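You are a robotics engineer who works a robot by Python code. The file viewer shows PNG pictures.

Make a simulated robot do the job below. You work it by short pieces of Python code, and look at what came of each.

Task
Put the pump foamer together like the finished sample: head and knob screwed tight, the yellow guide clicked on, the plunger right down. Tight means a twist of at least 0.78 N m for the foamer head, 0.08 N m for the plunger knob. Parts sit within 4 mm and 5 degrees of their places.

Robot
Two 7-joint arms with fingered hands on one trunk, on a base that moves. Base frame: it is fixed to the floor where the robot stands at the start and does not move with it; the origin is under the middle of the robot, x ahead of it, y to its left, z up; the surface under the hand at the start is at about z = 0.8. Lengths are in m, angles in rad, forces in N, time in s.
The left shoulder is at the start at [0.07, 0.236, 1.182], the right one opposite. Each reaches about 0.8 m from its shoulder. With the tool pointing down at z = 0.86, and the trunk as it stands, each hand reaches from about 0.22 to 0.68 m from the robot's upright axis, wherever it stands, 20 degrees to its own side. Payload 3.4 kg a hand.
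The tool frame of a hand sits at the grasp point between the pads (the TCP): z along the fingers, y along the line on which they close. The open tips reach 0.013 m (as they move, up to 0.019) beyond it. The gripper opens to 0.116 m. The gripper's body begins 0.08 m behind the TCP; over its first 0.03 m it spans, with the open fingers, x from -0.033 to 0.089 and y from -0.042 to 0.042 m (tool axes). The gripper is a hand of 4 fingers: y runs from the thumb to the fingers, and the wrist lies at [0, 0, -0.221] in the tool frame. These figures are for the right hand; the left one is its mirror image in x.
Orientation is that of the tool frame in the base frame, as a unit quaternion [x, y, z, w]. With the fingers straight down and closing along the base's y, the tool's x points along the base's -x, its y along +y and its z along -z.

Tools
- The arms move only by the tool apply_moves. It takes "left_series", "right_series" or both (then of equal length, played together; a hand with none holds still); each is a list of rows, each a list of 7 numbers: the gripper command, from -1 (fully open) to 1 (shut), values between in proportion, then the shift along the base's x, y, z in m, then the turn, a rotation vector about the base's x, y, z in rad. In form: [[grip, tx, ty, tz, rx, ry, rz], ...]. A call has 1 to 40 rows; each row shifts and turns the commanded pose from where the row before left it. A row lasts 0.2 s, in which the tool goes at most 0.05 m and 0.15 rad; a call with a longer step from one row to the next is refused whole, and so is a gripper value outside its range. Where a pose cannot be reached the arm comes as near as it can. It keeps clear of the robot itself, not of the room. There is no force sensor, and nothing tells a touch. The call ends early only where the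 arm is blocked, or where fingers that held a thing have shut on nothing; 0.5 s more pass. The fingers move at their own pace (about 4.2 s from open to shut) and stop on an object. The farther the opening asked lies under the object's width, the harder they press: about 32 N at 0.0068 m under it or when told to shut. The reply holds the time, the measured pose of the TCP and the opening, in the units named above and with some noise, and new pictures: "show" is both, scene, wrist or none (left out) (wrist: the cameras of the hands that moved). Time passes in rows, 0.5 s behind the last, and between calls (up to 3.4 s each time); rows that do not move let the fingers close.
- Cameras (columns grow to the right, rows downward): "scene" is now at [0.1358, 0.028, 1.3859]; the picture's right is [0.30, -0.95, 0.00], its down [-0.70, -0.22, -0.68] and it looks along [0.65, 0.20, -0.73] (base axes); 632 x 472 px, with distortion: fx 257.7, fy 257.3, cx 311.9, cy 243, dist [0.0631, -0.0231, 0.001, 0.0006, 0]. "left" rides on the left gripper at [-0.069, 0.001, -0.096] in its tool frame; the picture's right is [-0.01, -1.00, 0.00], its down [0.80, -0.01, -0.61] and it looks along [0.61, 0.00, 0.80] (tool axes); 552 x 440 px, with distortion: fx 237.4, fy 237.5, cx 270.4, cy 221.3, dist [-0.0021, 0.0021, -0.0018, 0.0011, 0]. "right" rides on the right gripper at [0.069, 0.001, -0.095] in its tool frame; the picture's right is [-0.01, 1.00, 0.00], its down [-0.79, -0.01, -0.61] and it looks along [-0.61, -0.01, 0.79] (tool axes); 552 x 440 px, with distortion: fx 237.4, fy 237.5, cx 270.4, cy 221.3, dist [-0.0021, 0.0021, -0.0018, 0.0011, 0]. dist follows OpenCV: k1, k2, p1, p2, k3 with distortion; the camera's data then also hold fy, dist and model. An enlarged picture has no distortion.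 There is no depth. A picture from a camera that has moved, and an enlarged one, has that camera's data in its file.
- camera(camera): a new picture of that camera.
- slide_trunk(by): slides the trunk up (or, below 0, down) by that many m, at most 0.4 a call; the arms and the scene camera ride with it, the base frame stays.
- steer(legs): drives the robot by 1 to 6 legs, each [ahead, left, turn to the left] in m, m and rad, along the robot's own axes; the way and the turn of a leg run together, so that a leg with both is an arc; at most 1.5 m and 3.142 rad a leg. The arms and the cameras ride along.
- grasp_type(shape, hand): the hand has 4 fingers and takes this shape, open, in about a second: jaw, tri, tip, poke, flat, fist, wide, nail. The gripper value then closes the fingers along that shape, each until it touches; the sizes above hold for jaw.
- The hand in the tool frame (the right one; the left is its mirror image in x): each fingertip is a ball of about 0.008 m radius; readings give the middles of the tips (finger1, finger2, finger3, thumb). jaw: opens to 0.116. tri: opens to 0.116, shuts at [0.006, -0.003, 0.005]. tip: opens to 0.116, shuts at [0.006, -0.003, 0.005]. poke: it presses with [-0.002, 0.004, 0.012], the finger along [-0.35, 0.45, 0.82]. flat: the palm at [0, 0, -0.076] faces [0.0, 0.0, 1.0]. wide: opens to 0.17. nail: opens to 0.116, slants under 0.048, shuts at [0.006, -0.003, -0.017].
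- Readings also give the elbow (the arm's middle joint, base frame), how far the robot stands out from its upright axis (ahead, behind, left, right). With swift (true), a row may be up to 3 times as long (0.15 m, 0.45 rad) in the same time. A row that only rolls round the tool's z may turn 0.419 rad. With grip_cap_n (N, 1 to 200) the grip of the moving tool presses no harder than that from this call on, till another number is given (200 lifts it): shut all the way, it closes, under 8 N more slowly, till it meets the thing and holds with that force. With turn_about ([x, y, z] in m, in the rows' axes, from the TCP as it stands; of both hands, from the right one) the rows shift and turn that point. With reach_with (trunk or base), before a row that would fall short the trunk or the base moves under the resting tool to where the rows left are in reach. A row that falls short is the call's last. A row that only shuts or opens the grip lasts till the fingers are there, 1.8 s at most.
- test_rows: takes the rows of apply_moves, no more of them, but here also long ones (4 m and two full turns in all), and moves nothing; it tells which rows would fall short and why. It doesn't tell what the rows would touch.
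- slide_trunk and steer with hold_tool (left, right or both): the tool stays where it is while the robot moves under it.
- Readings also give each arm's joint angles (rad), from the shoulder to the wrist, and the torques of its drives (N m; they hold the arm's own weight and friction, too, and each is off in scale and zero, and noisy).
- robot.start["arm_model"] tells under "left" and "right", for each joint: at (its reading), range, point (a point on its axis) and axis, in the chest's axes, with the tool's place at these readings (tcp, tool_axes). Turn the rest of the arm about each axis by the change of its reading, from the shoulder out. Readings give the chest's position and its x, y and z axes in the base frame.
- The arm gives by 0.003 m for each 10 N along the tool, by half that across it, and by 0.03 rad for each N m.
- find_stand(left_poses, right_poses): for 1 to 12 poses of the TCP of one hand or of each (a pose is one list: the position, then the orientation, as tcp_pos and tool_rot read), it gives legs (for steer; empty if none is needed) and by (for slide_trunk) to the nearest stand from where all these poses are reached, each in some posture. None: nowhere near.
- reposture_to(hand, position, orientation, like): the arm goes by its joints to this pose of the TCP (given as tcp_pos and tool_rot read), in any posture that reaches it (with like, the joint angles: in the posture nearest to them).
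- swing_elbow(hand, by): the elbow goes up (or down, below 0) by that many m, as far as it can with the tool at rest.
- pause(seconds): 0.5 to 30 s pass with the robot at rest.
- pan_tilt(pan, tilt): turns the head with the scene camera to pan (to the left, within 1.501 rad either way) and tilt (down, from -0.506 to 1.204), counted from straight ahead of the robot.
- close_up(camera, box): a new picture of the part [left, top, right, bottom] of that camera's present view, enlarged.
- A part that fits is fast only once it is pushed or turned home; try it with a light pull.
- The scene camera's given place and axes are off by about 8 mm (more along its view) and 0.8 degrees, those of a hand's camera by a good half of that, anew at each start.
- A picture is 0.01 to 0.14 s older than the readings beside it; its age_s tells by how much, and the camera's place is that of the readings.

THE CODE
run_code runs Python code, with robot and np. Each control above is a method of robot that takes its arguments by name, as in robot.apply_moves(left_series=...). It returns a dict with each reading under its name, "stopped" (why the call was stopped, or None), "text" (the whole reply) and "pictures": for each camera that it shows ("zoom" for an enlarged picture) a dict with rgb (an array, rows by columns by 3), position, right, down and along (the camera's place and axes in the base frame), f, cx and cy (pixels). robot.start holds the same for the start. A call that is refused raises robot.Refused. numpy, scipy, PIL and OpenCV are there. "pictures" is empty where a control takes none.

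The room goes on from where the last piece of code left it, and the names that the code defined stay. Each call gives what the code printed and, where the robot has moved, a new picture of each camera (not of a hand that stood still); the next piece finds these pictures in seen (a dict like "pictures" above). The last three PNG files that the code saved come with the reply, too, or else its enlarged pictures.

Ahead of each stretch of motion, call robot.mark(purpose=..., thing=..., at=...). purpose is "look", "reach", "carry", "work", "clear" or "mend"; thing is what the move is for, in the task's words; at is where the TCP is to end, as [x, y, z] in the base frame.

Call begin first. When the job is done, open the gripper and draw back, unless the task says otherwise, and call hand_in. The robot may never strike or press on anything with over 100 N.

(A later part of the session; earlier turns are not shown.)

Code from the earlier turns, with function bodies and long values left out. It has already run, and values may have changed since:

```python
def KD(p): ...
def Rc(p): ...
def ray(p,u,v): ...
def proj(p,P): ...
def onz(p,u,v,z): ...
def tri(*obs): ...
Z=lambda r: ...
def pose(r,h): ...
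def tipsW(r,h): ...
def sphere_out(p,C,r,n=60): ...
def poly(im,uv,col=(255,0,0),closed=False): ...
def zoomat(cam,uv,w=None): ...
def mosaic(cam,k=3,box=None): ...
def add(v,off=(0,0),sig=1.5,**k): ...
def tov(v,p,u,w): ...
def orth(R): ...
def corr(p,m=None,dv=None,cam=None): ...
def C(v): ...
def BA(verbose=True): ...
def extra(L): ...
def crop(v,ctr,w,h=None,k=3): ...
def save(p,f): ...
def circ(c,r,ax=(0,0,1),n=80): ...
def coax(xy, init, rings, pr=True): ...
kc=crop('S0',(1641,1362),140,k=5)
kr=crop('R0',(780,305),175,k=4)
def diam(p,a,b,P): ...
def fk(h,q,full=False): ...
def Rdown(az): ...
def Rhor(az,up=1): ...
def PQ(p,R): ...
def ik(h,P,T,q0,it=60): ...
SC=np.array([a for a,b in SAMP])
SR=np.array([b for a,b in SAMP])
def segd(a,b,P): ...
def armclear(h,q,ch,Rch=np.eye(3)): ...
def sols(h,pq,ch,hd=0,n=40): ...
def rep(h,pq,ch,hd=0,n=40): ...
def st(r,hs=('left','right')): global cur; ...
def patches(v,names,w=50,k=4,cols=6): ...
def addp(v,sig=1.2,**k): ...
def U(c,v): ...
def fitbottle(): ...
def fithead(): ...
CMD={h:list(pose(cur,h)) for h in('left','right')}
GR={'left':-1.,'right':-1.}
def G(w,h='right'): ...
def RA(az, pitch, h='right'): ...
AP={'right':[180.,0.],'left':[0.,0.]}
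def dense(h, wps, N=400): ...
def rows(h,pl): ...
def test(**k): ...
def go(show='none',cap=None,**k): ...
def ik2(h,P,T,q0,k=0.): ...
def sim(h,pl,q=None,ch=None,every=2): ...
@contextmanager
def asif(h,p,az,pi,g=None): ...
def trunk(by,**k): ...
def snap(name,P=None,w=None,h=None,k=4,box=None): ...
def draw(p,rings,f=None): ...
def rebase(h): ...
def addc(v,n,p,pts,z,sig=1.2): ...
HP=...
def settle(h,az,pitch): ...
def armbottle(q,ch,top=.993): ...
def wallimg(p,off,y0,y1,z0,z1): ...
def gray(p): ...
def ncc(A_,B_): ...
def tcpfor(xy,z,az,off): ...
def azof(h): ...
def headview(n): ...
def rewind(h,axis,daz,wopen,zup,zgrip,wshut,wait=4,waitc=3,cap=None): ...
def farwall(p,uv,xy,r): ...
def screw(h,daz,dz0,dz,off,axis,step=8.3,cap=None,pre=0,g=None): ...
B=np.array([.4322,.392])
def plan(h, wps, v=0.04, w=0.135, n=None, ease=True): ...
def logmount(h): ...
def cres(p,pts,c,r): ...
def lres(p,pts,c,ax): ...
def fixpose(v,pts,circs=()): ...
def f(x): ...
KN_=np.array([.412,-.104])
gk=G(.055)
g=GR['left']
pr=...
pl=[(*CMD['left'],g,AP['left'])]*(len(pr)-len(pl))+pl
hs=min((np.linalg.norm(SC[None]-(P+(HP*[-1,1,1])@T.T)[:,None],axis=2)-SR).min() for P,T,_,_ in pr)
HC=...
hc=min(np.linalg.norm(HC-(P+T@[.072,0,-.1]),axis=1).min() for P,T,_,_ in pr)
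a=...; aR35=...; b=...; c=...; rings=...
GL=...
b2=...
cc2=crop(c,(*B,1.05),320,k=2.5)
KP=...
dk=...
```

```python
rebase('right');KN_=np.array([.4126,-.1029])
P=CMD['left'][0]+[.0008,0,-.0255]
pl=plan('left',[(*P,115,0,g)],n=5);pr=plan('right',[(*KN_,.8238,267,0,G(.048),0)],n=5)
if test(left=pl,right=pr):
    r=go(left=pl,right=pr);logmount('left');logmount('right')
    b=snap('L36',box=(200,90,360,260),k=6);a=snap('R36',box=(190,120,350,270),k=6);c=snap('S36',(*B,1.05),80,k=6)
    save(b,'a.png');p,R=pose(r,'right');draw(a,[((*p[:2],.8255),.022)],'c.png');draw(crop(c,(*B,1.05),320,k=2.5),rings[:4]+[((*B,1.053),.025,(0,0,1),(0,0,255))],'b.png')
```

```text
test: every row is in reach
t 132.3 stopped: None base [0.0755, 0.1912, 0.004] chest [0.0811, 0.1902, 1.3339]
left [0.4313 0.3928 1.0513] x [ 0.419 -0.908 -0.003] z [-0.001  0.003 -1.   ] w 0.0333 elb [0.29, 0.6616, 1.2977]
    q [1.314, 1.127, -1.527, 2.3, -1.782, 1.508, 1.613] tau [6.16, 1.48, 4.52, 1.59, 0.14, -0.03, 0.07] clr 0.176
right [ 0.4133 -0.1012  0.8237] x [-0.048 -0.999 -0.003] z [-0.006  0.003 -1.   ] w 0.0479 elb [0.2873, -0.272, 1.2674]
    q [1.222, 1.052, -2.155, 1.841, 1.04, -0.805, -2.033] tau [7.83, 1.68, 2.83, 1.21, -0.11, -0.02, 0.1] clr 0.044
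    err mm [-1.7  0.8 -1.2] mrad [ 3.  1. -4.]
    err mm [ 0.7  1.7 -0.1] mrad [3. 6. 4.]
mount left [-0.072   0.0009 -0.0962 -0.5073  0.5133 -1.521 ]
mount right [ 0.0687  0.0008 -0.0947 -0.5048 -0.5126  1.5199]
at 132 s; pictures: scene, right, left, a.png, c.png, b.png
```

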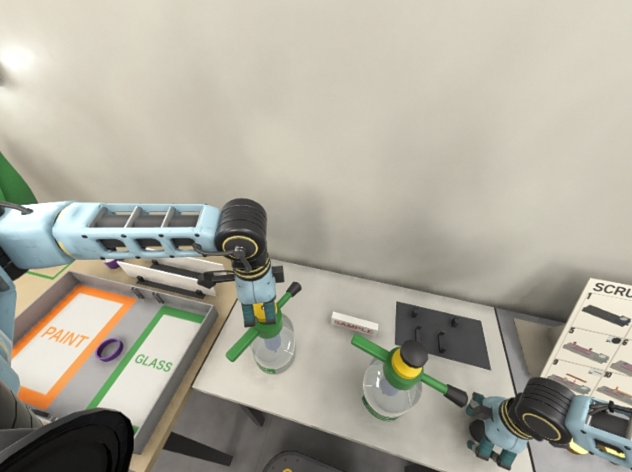

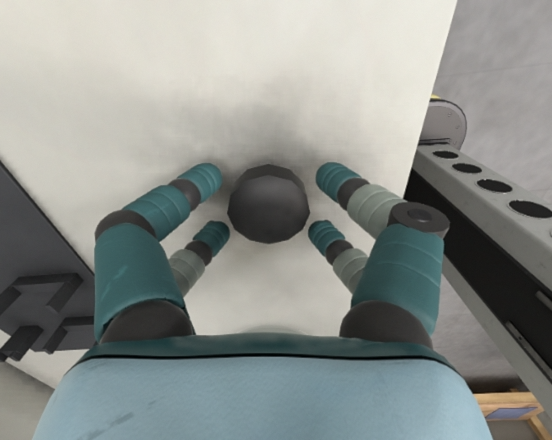

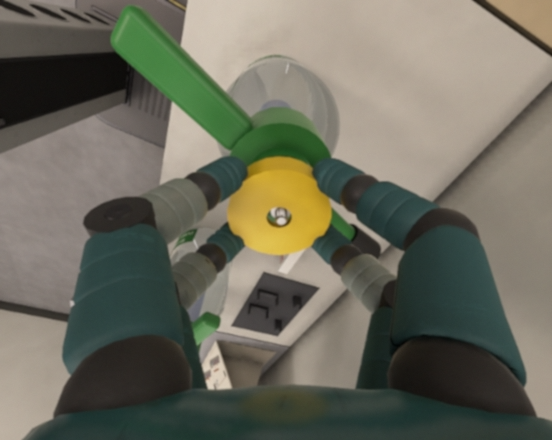

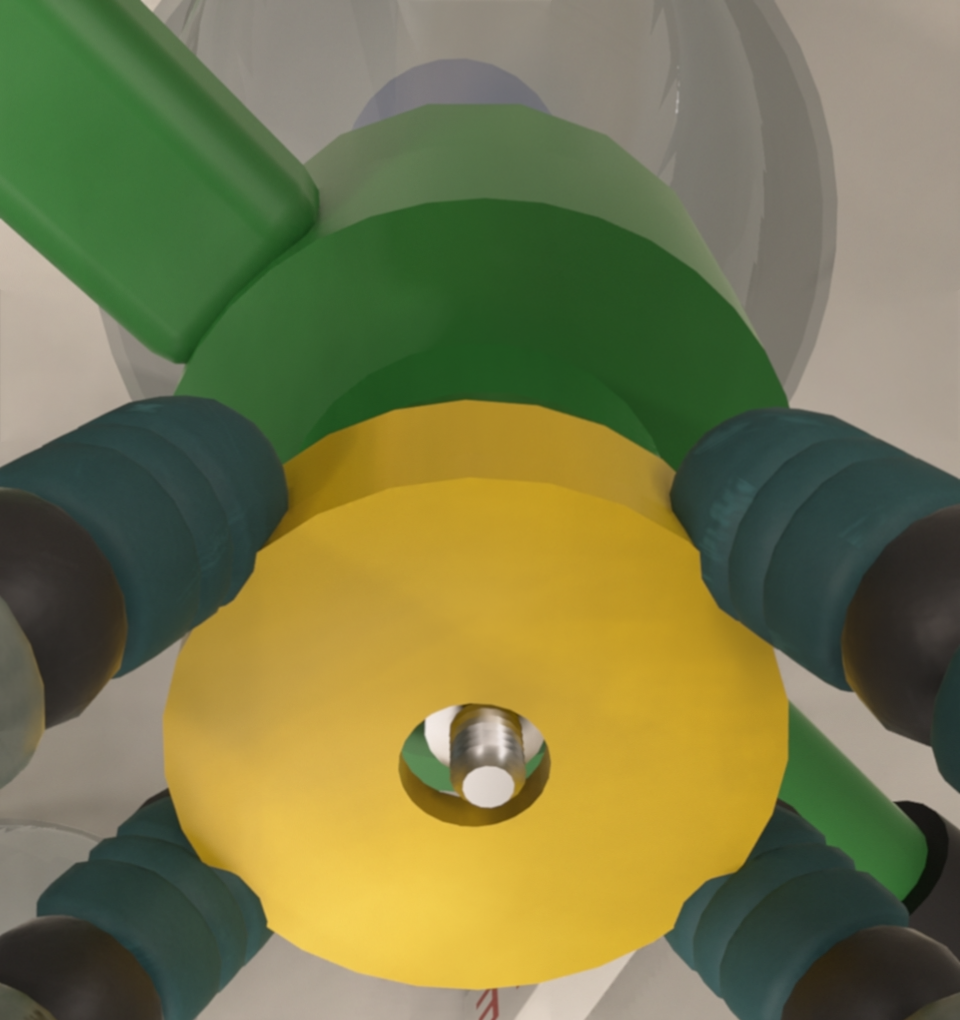

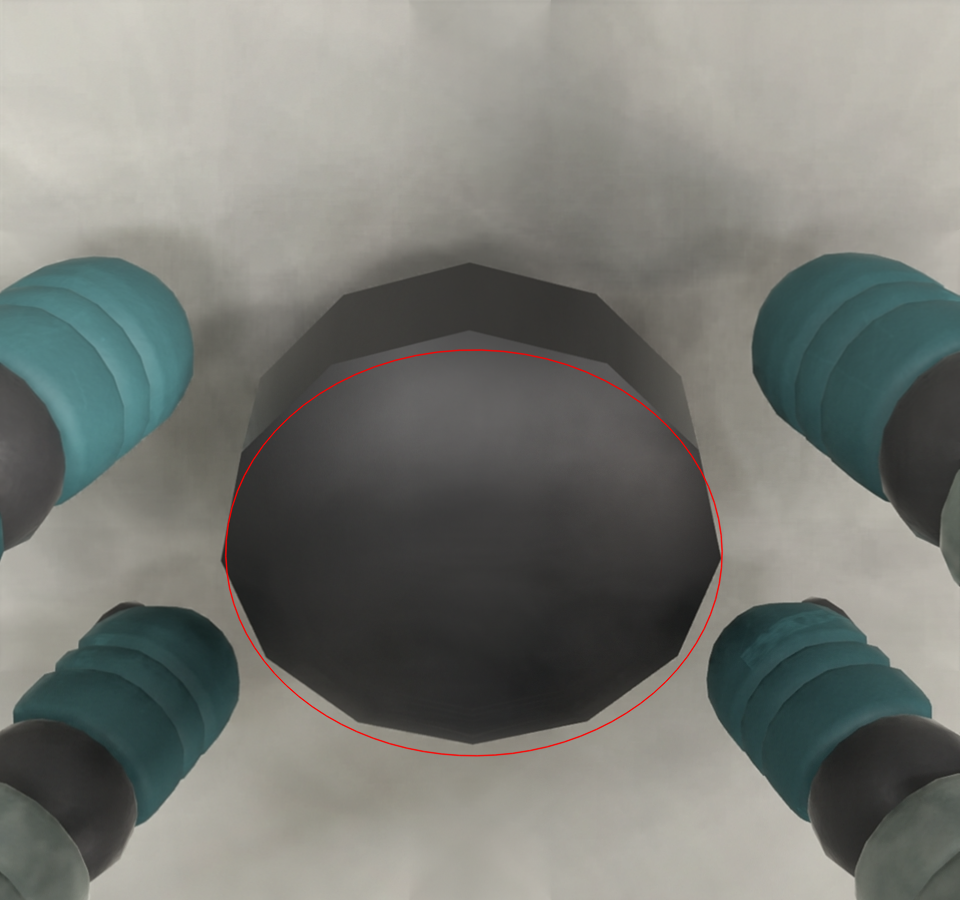

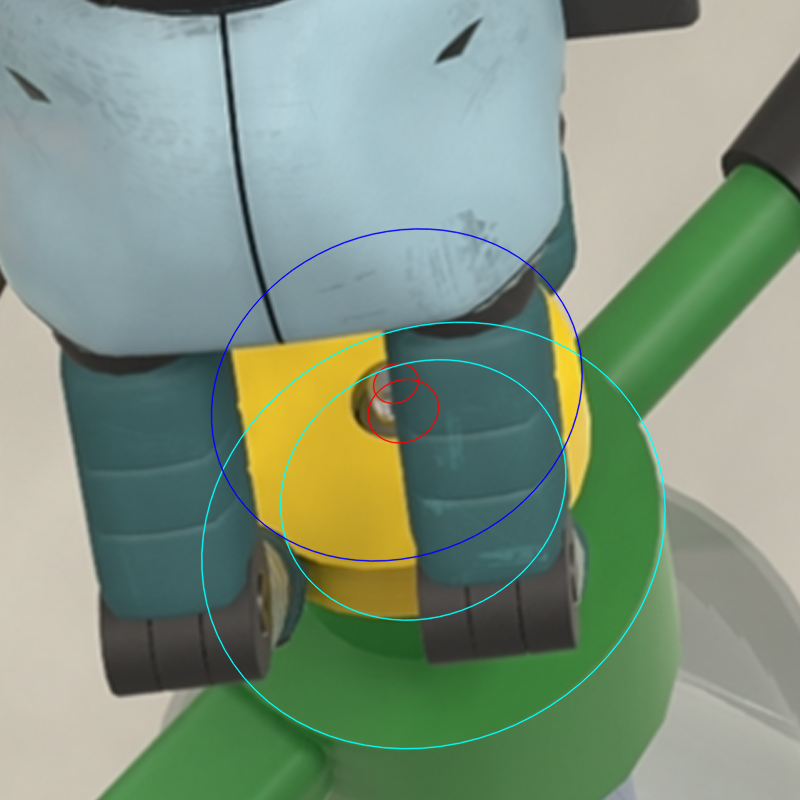

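```python
P=CMD['left'][0]+[.0011,.0004,0]
pl=plan('left',[(P[0],P[1],P[2]-.001,115,0,g),(P[0],P[1],P[2]-.011,115,0,g)],n=6,ease=False)
Pr=CMD['right'][0]+[0,-.0016,0];pr=[(Pr,CMD['right'][1],G(.014),AP['right'])]*6
r=go(left=pl,right=pr,cap=14);print(r['left_fingertips'],r['right_fingertips'])
b=snap('L37',box=(200,90,360,260),k=6);a=snap('R37',box=(190,120,350,270),k=6);c=snap('S37',(*B,1.05),80,k=6)
save(b,'a.png');p,R=pose(r,'right');draw(a,[((*p[:2],.8255),.022)],'c.png');draw(crop(c,(*B,1.05),320,k=2.5),rings[:4]+[((*B,1.0415),.025,(0,0,1),(0,0,255))],'b.png')
```

```text
t 133.9 stopped: None base [0.0755, 0.1912, 0.004] chest [0.0811, 0.1902, 1.3339]
left [0.4337 0.3929 1.0416] x [ 0.419 -0.908 -0.003] z [-0.001  0.003 -1.   ] w 0.0333 elb [0.2885, 0.6609, 1.2956]
    q [1.295, 1.124, -1.539, 2.285, -1.808, 1.487, 1.604] tau [5.65, 1.19, 4.39, 1.24, 0.06, -0.1, 0.1] clr 0.170
right [ 0.4145 -0.1034  0.824 ] x [-0.048 -0.999 -0.001] z [-0.004  0.002 -1.   ] w 0.0256 elb [0.287, -0.2696, 1.2658]
    q [1.223, 1.058, -2.155, 1.841, 1.042, -0.805, -2.039] tau [7.95, 1.81, 2.89, 1.06, -0.11, -0.02, 0.12] clr 0.046
    err mm [-0.4  0.5  0.1] mrad [ 3.  1. -4.]
    err mm [1.9 1.1 0.2] mrad [2. 4. 4.]
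[[-0.0195, 0.0224, 0.0037], [0.0194, 0.0237, 0.0041], [0.0187, -0.0246, 0.0044], [-0.018, -0.0219, 0.0042]] [[0.0189, 0.0214, 0.0037], [-0.019, 0.0198, 0.0045], [-0.0192, -0.0188, 0.004], [0.0188, -0.0193, 0.0044]]
at 134 s; pictures: scene, right, left, a.png, c.png, b.png
```

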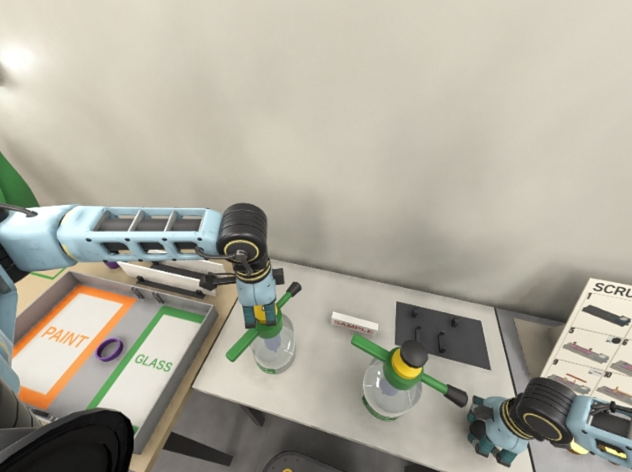

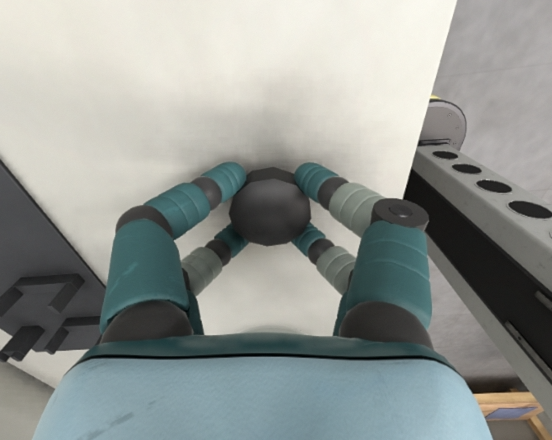

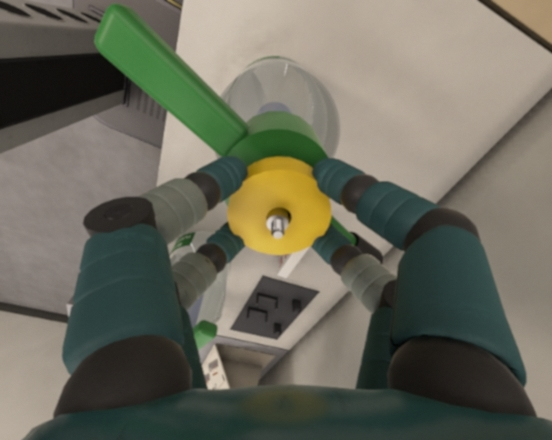

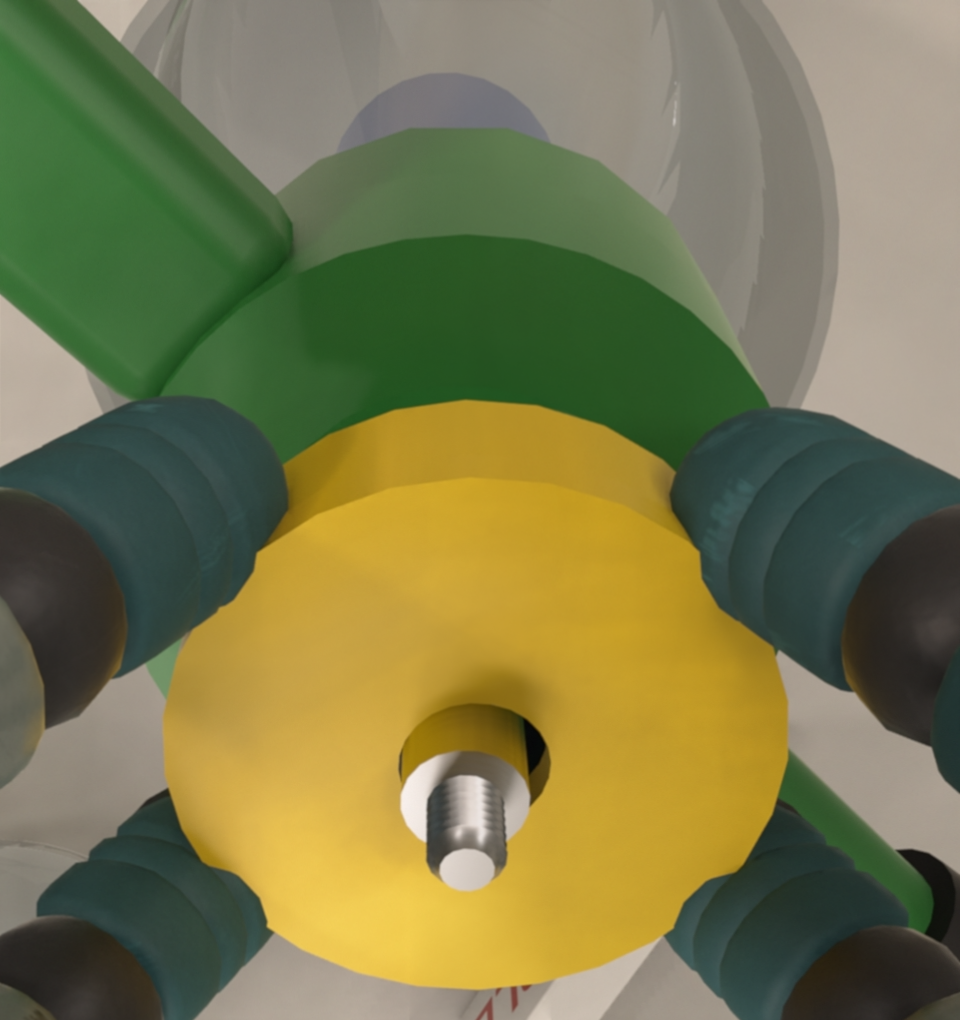

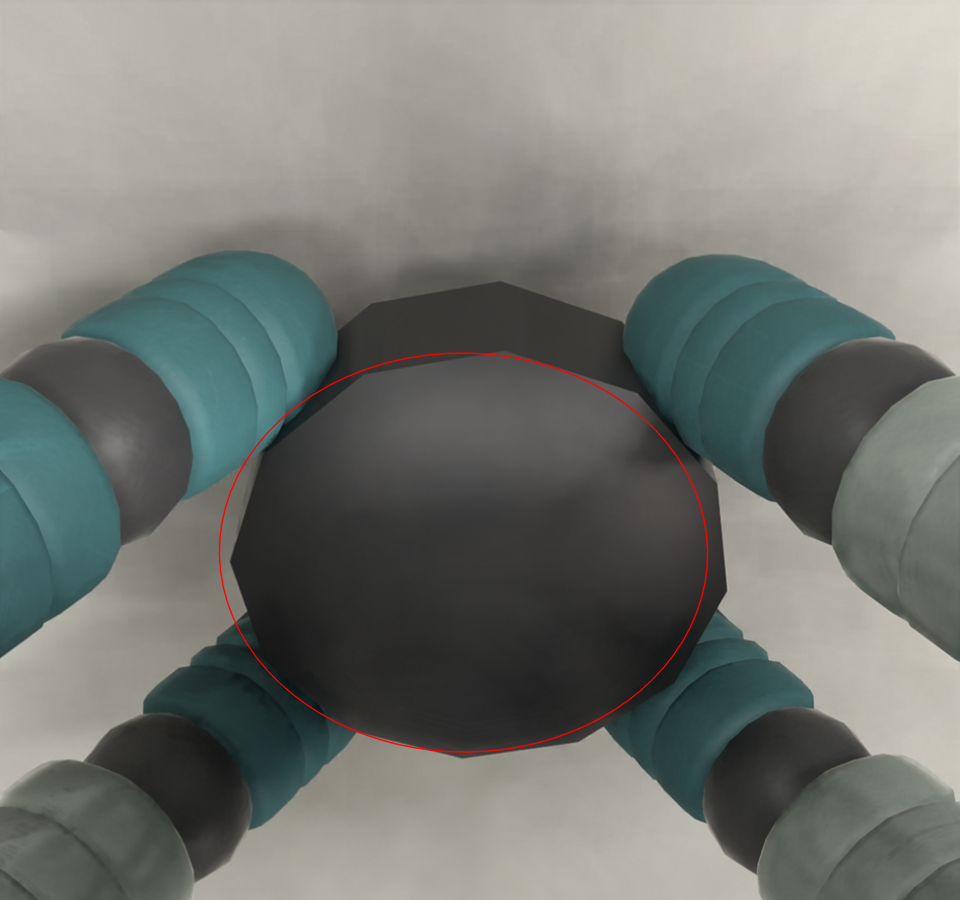

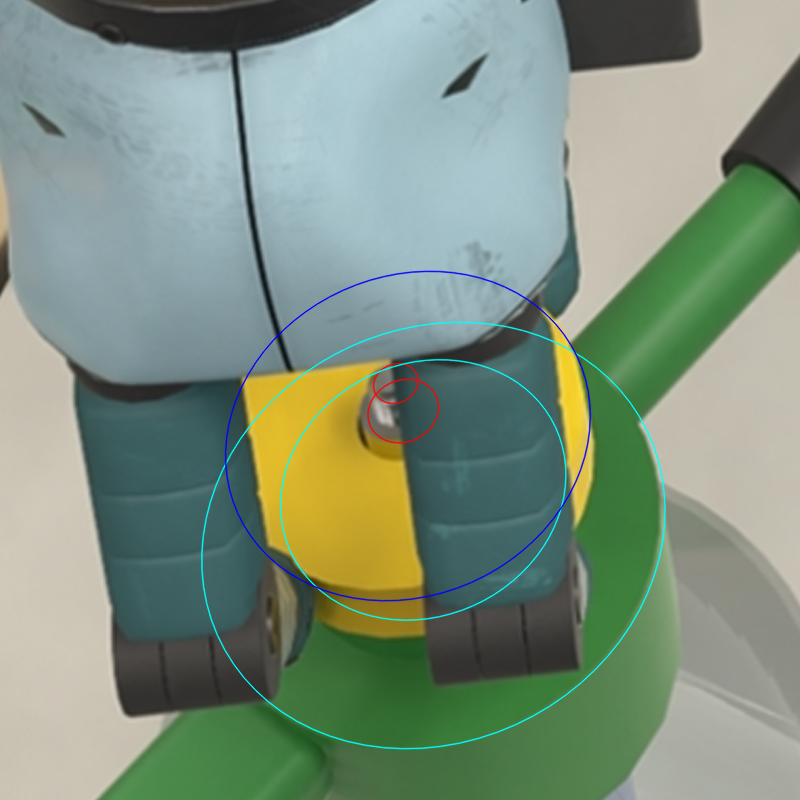

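```python
P=CMD['left'][0]+[-.0006,-.0003,0]
robot.mark(purpose='work',thing='yellow guide',at=[B[0],B[1],1.027])
r=go(left=plan('left',[(P[0],P[1],P[2]-.001,115,0,g),(P[0],P[1],P[2]-.015,115,0,g)],n=6,ease=False),cap=24);print(r['left_fingertips'])
def gview(n,zt):
    global b,c
    b=snap('L%d'%n,box=(200,90,360,290),k=6);c=crop(snap('S%d'%n,(*B,1.04),80,k=6),(*B,1.04),320,k=2.5)
    save(b,'a.png');draw(c,rings[:2]+rings[3:4]+[((*B,zt),.025,(0,0,1),(0,0,255)),((*B,zt-.014),.025,(0,0,1),(255,0,255))],'b.png')
gview(38,1.0293)
```

```text
t 135.5 stopped: None base [0.0755, 0.1912, 0.004] chest [0.0791, 0.189, 1.3347]
left [0.4328 0.3925 1.0271] x [ 0.419 -0.908 -0.004] z [ 0.     0.004 -1.   ] w 0.0319 elb [0.2846, 0.6604, 1.2871]
    q [1.265, 1.114, -1.559, 2.271, -1.847, 1.463, 1.607] tau [4.9, 0.91, 3.35, 1.45, 0.12, -0.3, 0.08] clr 0.161
    err mm [-0.7  0.4  0.6] mrad [ 4. -0. -4.]
[[-0.0191, 0.0208, 0.0043], [0.0195, 0.0231, 0.004], [0.0192, -0.0242, 0.0034], [-0.0193, -0.022, 0.0046]]
at 136 s; pictures: scene, left, a.png, b.png
```

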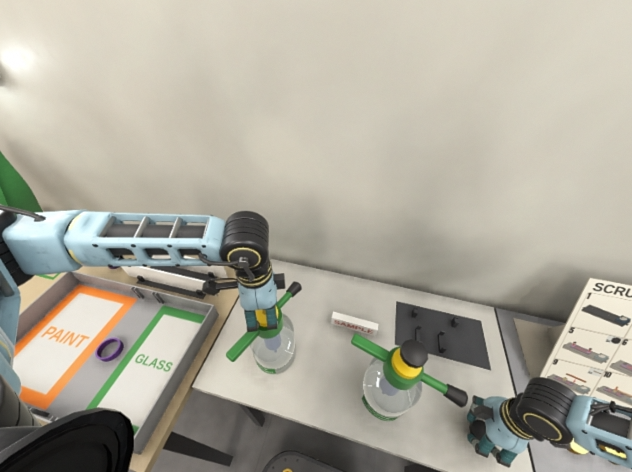

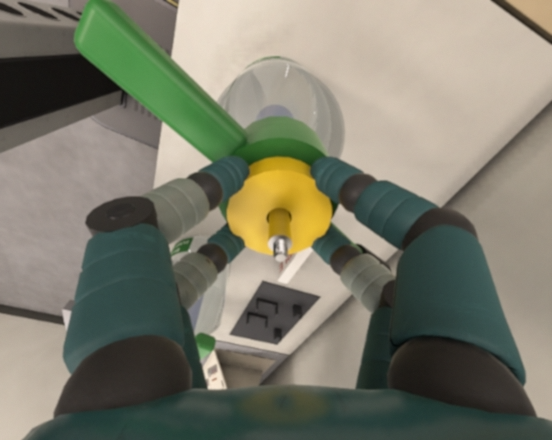

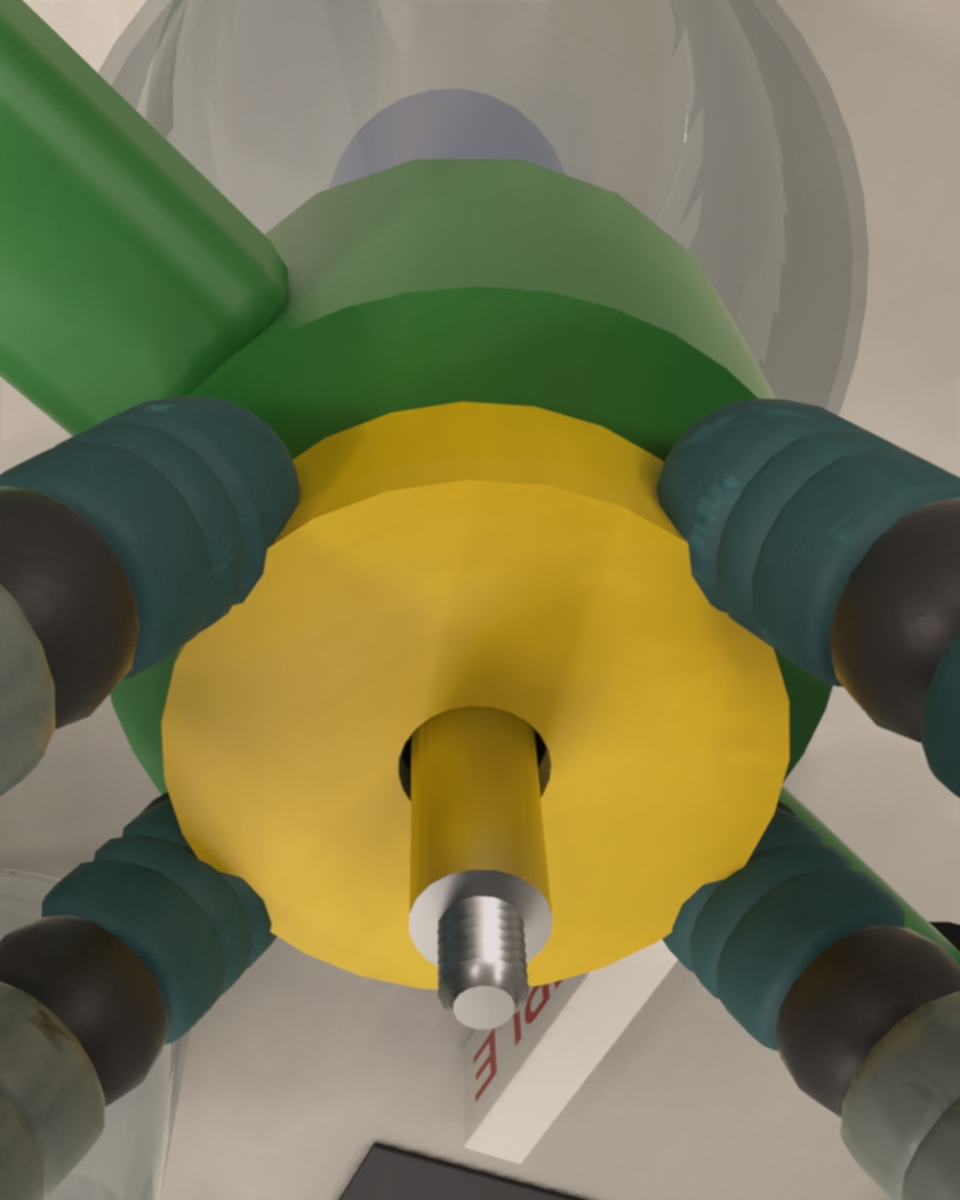

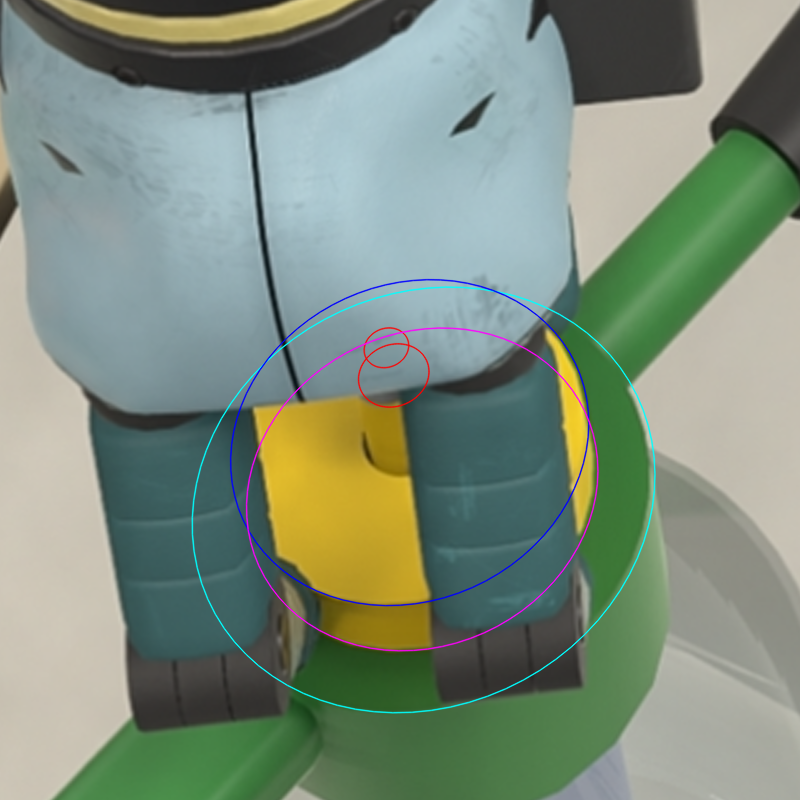

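```python
P=CMD['left'][0].copy();PG=P.copy()
r=go(left=plan('left',[(P[0],P[1],P[2]-.006,115,0,g)],n=4,ease=False),cap=30);print(r['left_fingertips'])
gview(39,1.0293)
```

```text
t 136.9 stopped: None base [0.0755, 0.1912, 0.004] chest [0.0784, 0.189, 1.3352]
left [0.4328 0.393  1.0267] x [ 0.421 -0.907 -0.003] z [ 0.003  0.005 -1.   ] w 0.0328 elb [0.2869, 0.6613, 1.292]
    q [1.262, 1.115, -1.559, 2.264, -1.85, 1.456, 1.599] tau [0.77, 1.98, -0.65, 0.4, 0.2, -0.44, 0.17] clr 0.162
    err mm [-0.7  0.9  6.2] mrad [ 5. -3. -2.]
[[-0.0191, 0.0208, 0.0043], [0.0195, 0.0231, 0.004], [0.0192, -0.0242, 0.0034], [-0.0205, -0.0197, 0.0041]]
at 137 s; pictures: scene, a.png, b.png
```

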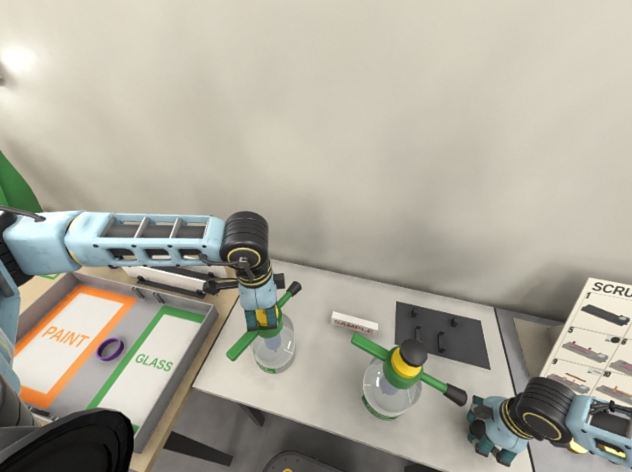

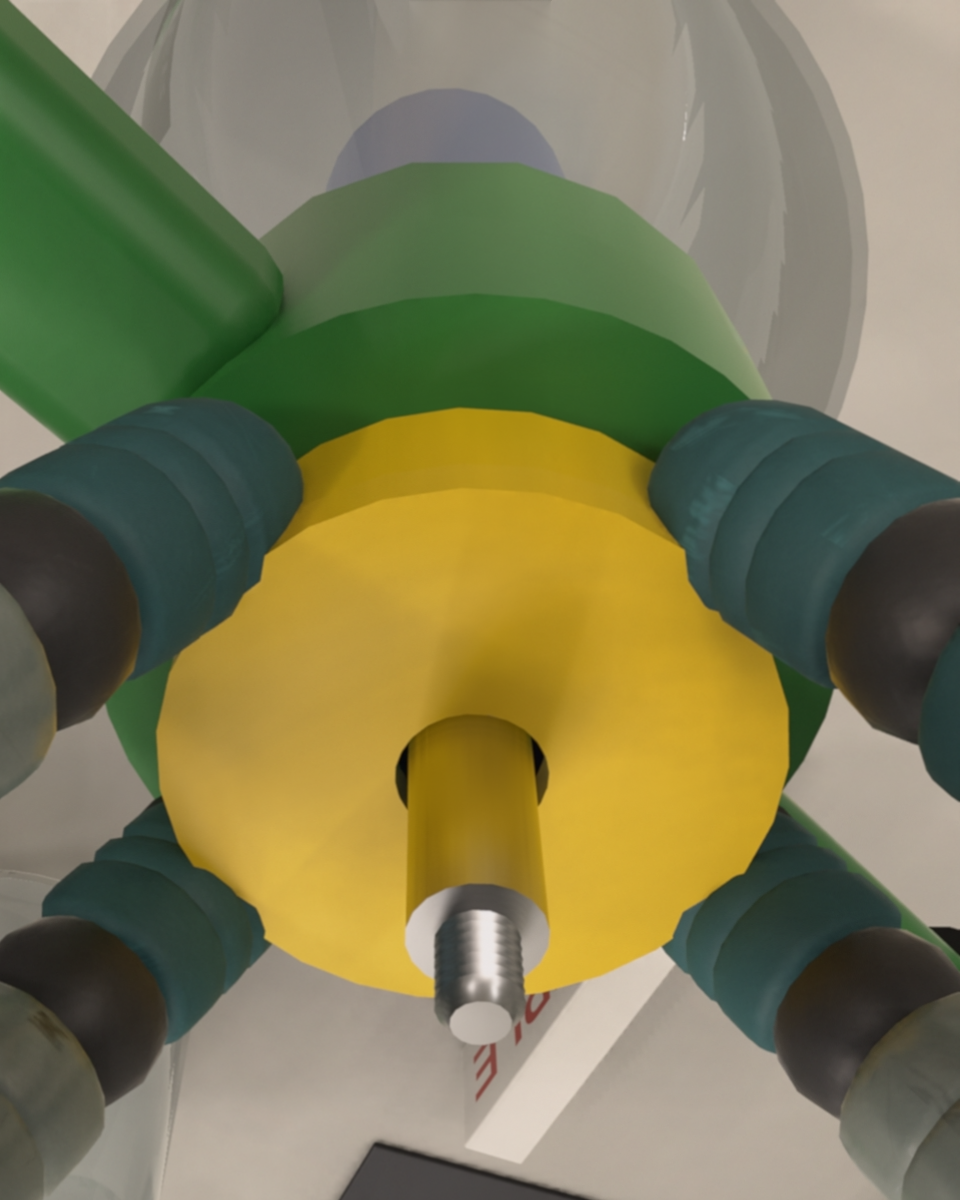

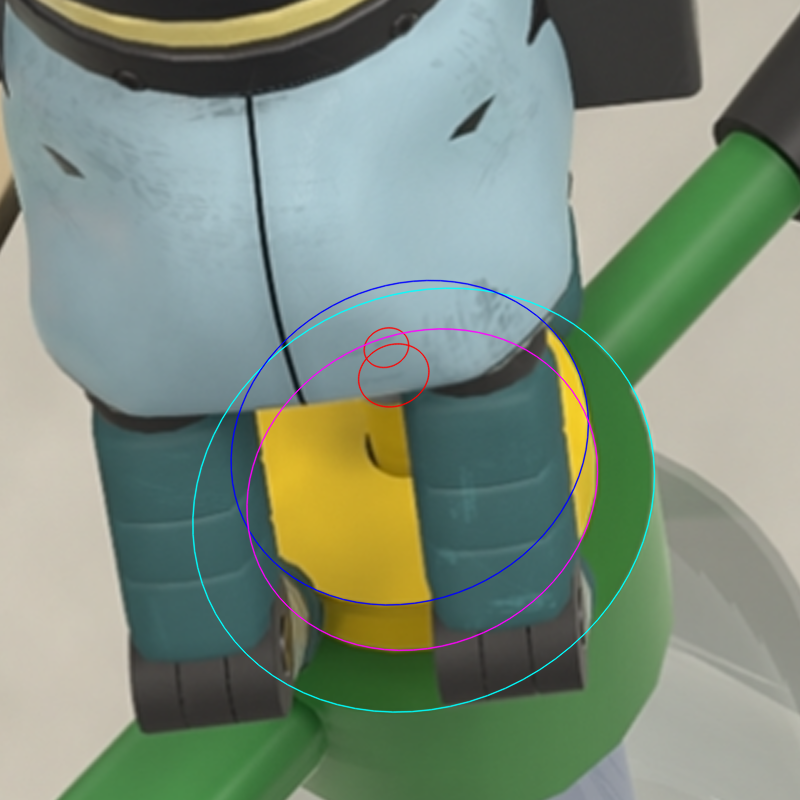

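```python
r=go(left=plan('left',[(PG[0],PG[1],PG[2]+.005,115,0,g)],n=4,ease=False));print(r['left_fingertips'])
gview(40,1.0293)
```

```text
t 138.4 stopped: None base [0.0755, 0.1912, 0.004] chest [0.0807, 0.1885, 1.3341]
left [0.4332 0.3932 1.0291] x [ 0.42  -0.908 -0.006] z [-0.001  0.006 -1.   ] w 0.0327 elb [0.289, 0.6591, 1.2883]
    q [1.265, 1.117, -1.55, 2.274, -1.841, 1.466, 1.604] tau [7.38, 1.93, 5.55, 1.72, 0.12, 0.03, 0.08] clr 0.162
    err mm [-0.3  1.1 -2.4] mrad [ 6.  1. -3.]
[[-0.0191, 0.0208, 0.0043], [0.0195, 0.0231, 0.004], [0.0192, -0.0242, 0.0034], [-0.0205, -0.0197, 0.0041]]
at 138 s; pictures: scene, a.png, b.png
```

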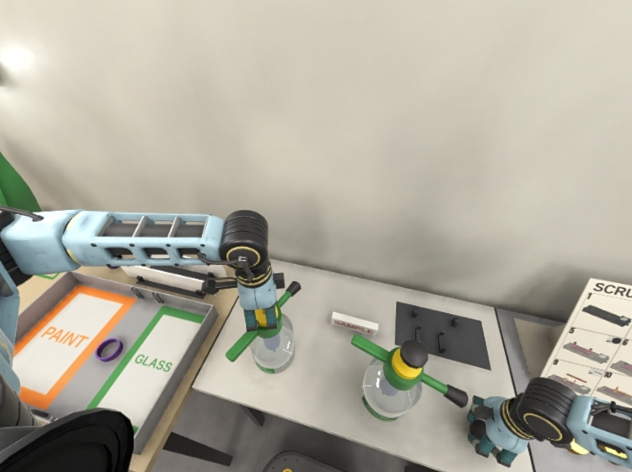

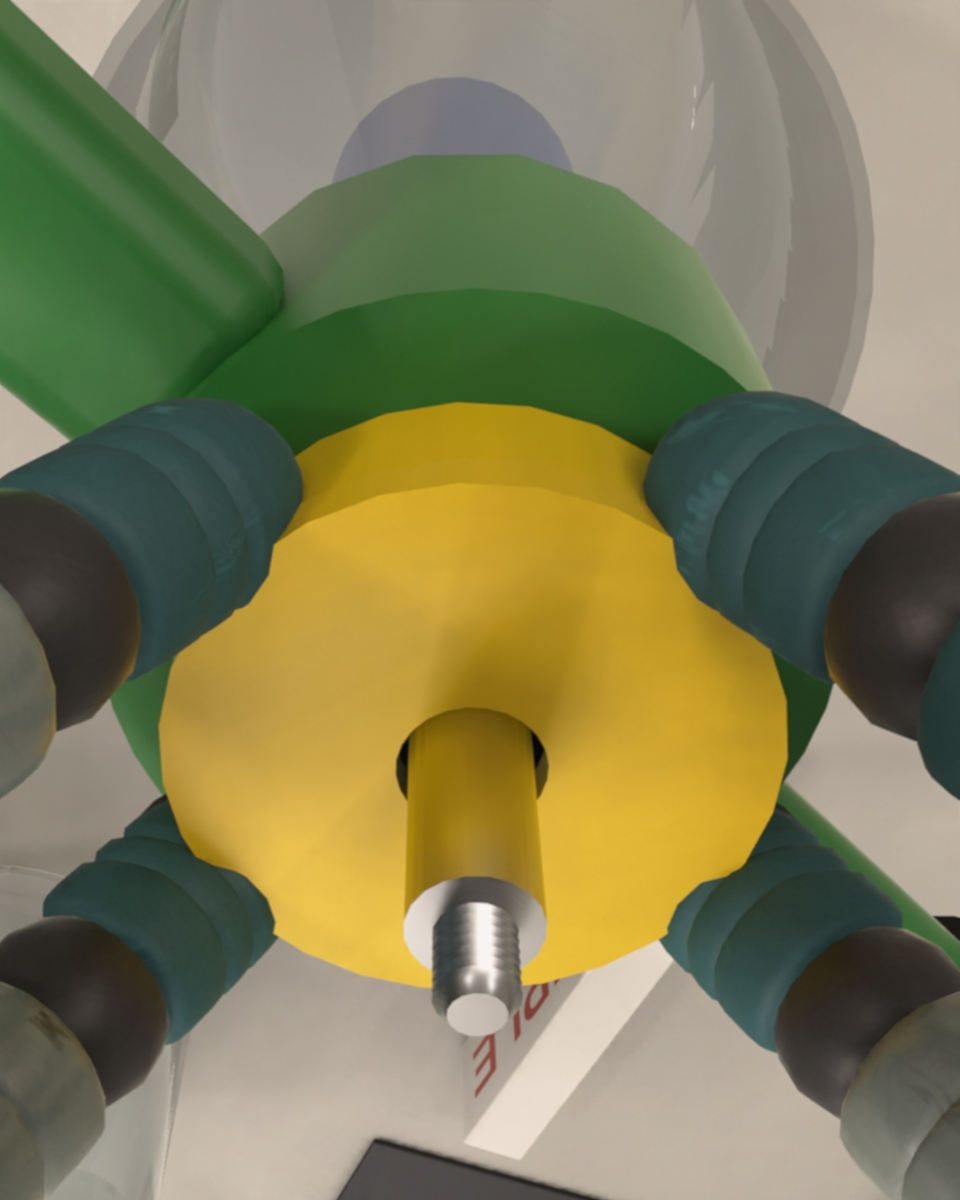

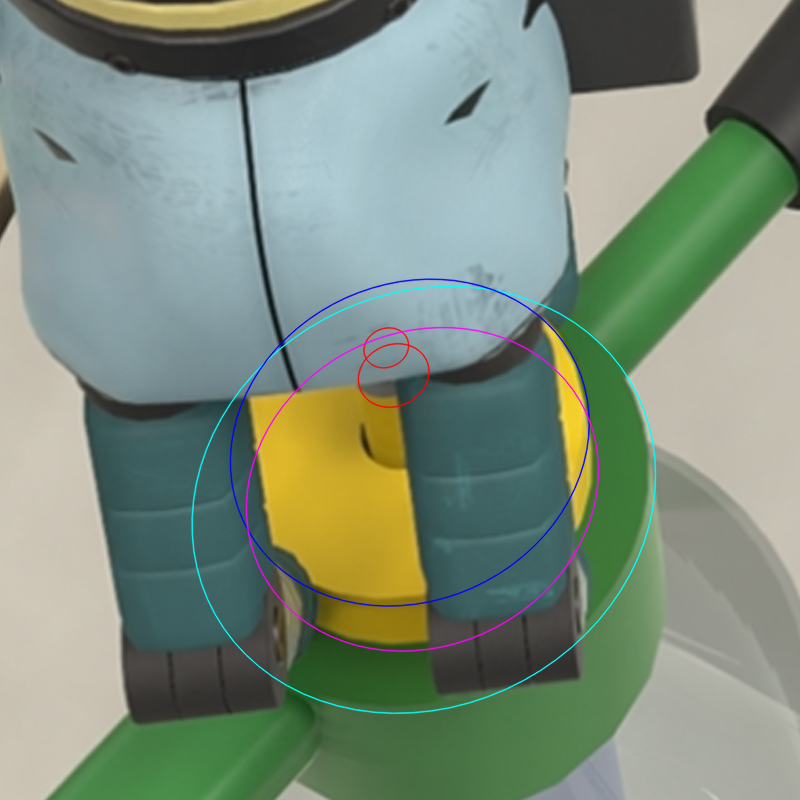

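```python
go_=G(.058,'left')
pl=plan('left',[(PG[0],PG[1],PG[2]+.0005,115,0,g)],n=2);pl+=[(pl[-1][0],pl[-1][1],go_,pl[-1][3])]*6
robot.mark(purpose='clear',thing='yellow guide',at=[B[0],B[1],1.085]);r=go(left=pl)
if r['left_width']>.054:
    rebase('right');Pr=CMD['right'][0];gk=GR['right']
    pr=plan('right',[(Pr[0],Pr[1]-.003,.90,267,0,gk,0),(Pr[0]+.015,Pr[1]-.003,1.04,272,0,gk,0),(.47,-.07,1.14,282,0,gk,0)],v=.04)
    pl=plan('left',[(PG[0],PG[1],1.088,115,0,go_)],n=5);sim('right',pr,every=3)
    if test(right=pr,left=pl+[pl[-1]]*(len(pr)-5)):
        robot.mark(purpose='carry',thing='plunger knob',at=[B[0],B[1],1.08]);r=go(left=pl,right=pr);print(r['right_fingertips'])
        bL41=snap('L41',box=(210,70,350,230),k=6);save(bL41,'a.png');a=snap('R41',box=(190,120,350,270),k=6);save(a,'b.png')
        ch=np.array([.08,.193,1.334])
        for pq in(PQ((*B,1.075),RA(330,0)),PQ((*B,1.15),RA(330,0))): rep('right',pq,ch,.436)
        rep('left',PQ((*B,1.07),RA(112,-90,'left')),ch,.436)
```

```text
t 141.4 stopped: None base [0.0755, 0.1912, 0.004] chest [0.0805, 0.1883, 1.3342]
left [0.4319 0.394  1.0258] x [ 0.42  -0.908 -0.006] z [-0.001  0.006 -1.   ] w 0.0579 elb [0.2867, 0.6572, 1.2894]
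    q [1.258, 1.115, -1.555, 2.271, -1.85, 1.461, 1.604] tau [6.14, 1.63, 4.46, 1.76, 0.15, 0.0, 0.07] clr 0.160
    err mm [-1.6  1.9 -1.2] mrad [ 6.  1. -3.]
2 [ 0.414 -0.106  0.916] [267.   0.   0.] [ 1.43  1.26 -2.11  2.11  1.14 -1.03 -2.11] elb [ 0.25 -0.3   1.3 ] clr 0.048 
5 [ 0.427 -0.106  1.026] [271.   0.   0.] [ 1.66  1.4  -1.97  2.27  1.37 -1.32 -2.28] elb [ 0.22 -0.32  1.33] clr 0.105 
8 [ 0.462 -0.078  1.126] [280.   0.   0.] [ 1.83  1.26 -1.81  2.19  1.64 -1.54 -2.4 ] elb [ 0.26 -0.3   1.36] clr 0.174 
9 [ 0.47 -0.07  1.14] [282.   0.   0.] [ 1.85  1.22 -1.79  2.16  1.68 -1.56 -2.42] elb [ 0.27 -0.3   1.36] clr 0.179 
test: every row is in reach
t 144.1 stopped: None base [0.0755, 0.1912, 0.004] chest [0.0804, 0.1882, 1.3341]
left [0.4325 0.3944 1.0867] x [ 0.42  -0.908 -0.006] z [-0.001  0.006 -1.   ] w 0.0579 elb [0.2885, 0.6621, 1.311]
    q [1.361, 1.134, -1.445, 2.318, -1.682, 1.587, 1.613] tau [6.37, 1.52, 4.66, 0.72, 0.12, -0.02, 0.02] clr 0.198
right [ 0.4696 -0.0701  1.1393] x [ 0.203 -0.979  0.004] z [ 0.009 -0.002 -1.   ] w 0.0256 elb [0.2611, -0.2971, 1.3597]
    q [1.834, 1.237, -1.761, 2.175, 1.667, -1.567, -2.416] tau [8.21, -1.33, 4.77, -0.71, -0.17, 0.08, 0.08] clr 0.181
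    err mm [-1.   2.3 -1.3] mrad [ 6.  1. -3.]
    err mm [-0.4 -0.1 -0.7] mrad [-2. -9. -5.]
[[0.0185, 0.0206, 0.004], [-0.0188, 0.0187, 0.0041], [-0.0192, -0.0188, 0.004], [0.0196, -0.0204, 0.0044]]
right [0.432 0.392 1.075] 8
     [ 0.94  0.07 -1.05  1.66 -2.23  2.01  0.66] elb [0.45 0.11 1.18] clr 0.036
     [ 1.13  0.15 -1.24  1.66  1.14 -1.85 -2.38] elb [0.48 0.1  1.23] clr 0.083
     [ 1.86  0.13 -1.98  1.66 -1.3   1.19  0.81] elb [0.49 0.11 1.4 ] clr 0.191
right [0.432 0.392 1.15 ] 9
     [ 1.22  0.1  -1.1   1.66 -1.91  2.01  0.79] elb [0.48 0.12 1.25] clr 0.110
     [ 1.22  0.1  -1.1   1.66  1.23 -2.01 -2.35] elb [0.48 0.12 1.25] clr 0.110
     [ 2.02  0.15 -1.91  1.66 -1.14  1.29  0.76] elb [0.48 0.1  1.44] clr 0.243
left [0.432 0.392 1.07 ] 21
     [ 0.05 -0.01  0.07  1.64 -1.57  1.69  0.12] elb [0.08 0.45 1.06] clr 0.228
     [ 0.62  0.87 -1.18  1.64 -0.35  0.92 -0.41] elb [0.07 0.66 1.18] clr 0.228
     [ 1.61  0.63 -2.56  1.63  0.83  1.09 -1.19] elb [0.19 0.67 1.32] clr 0.228
at 144 s; pictures: scene, right, left, a.png, b.png
```

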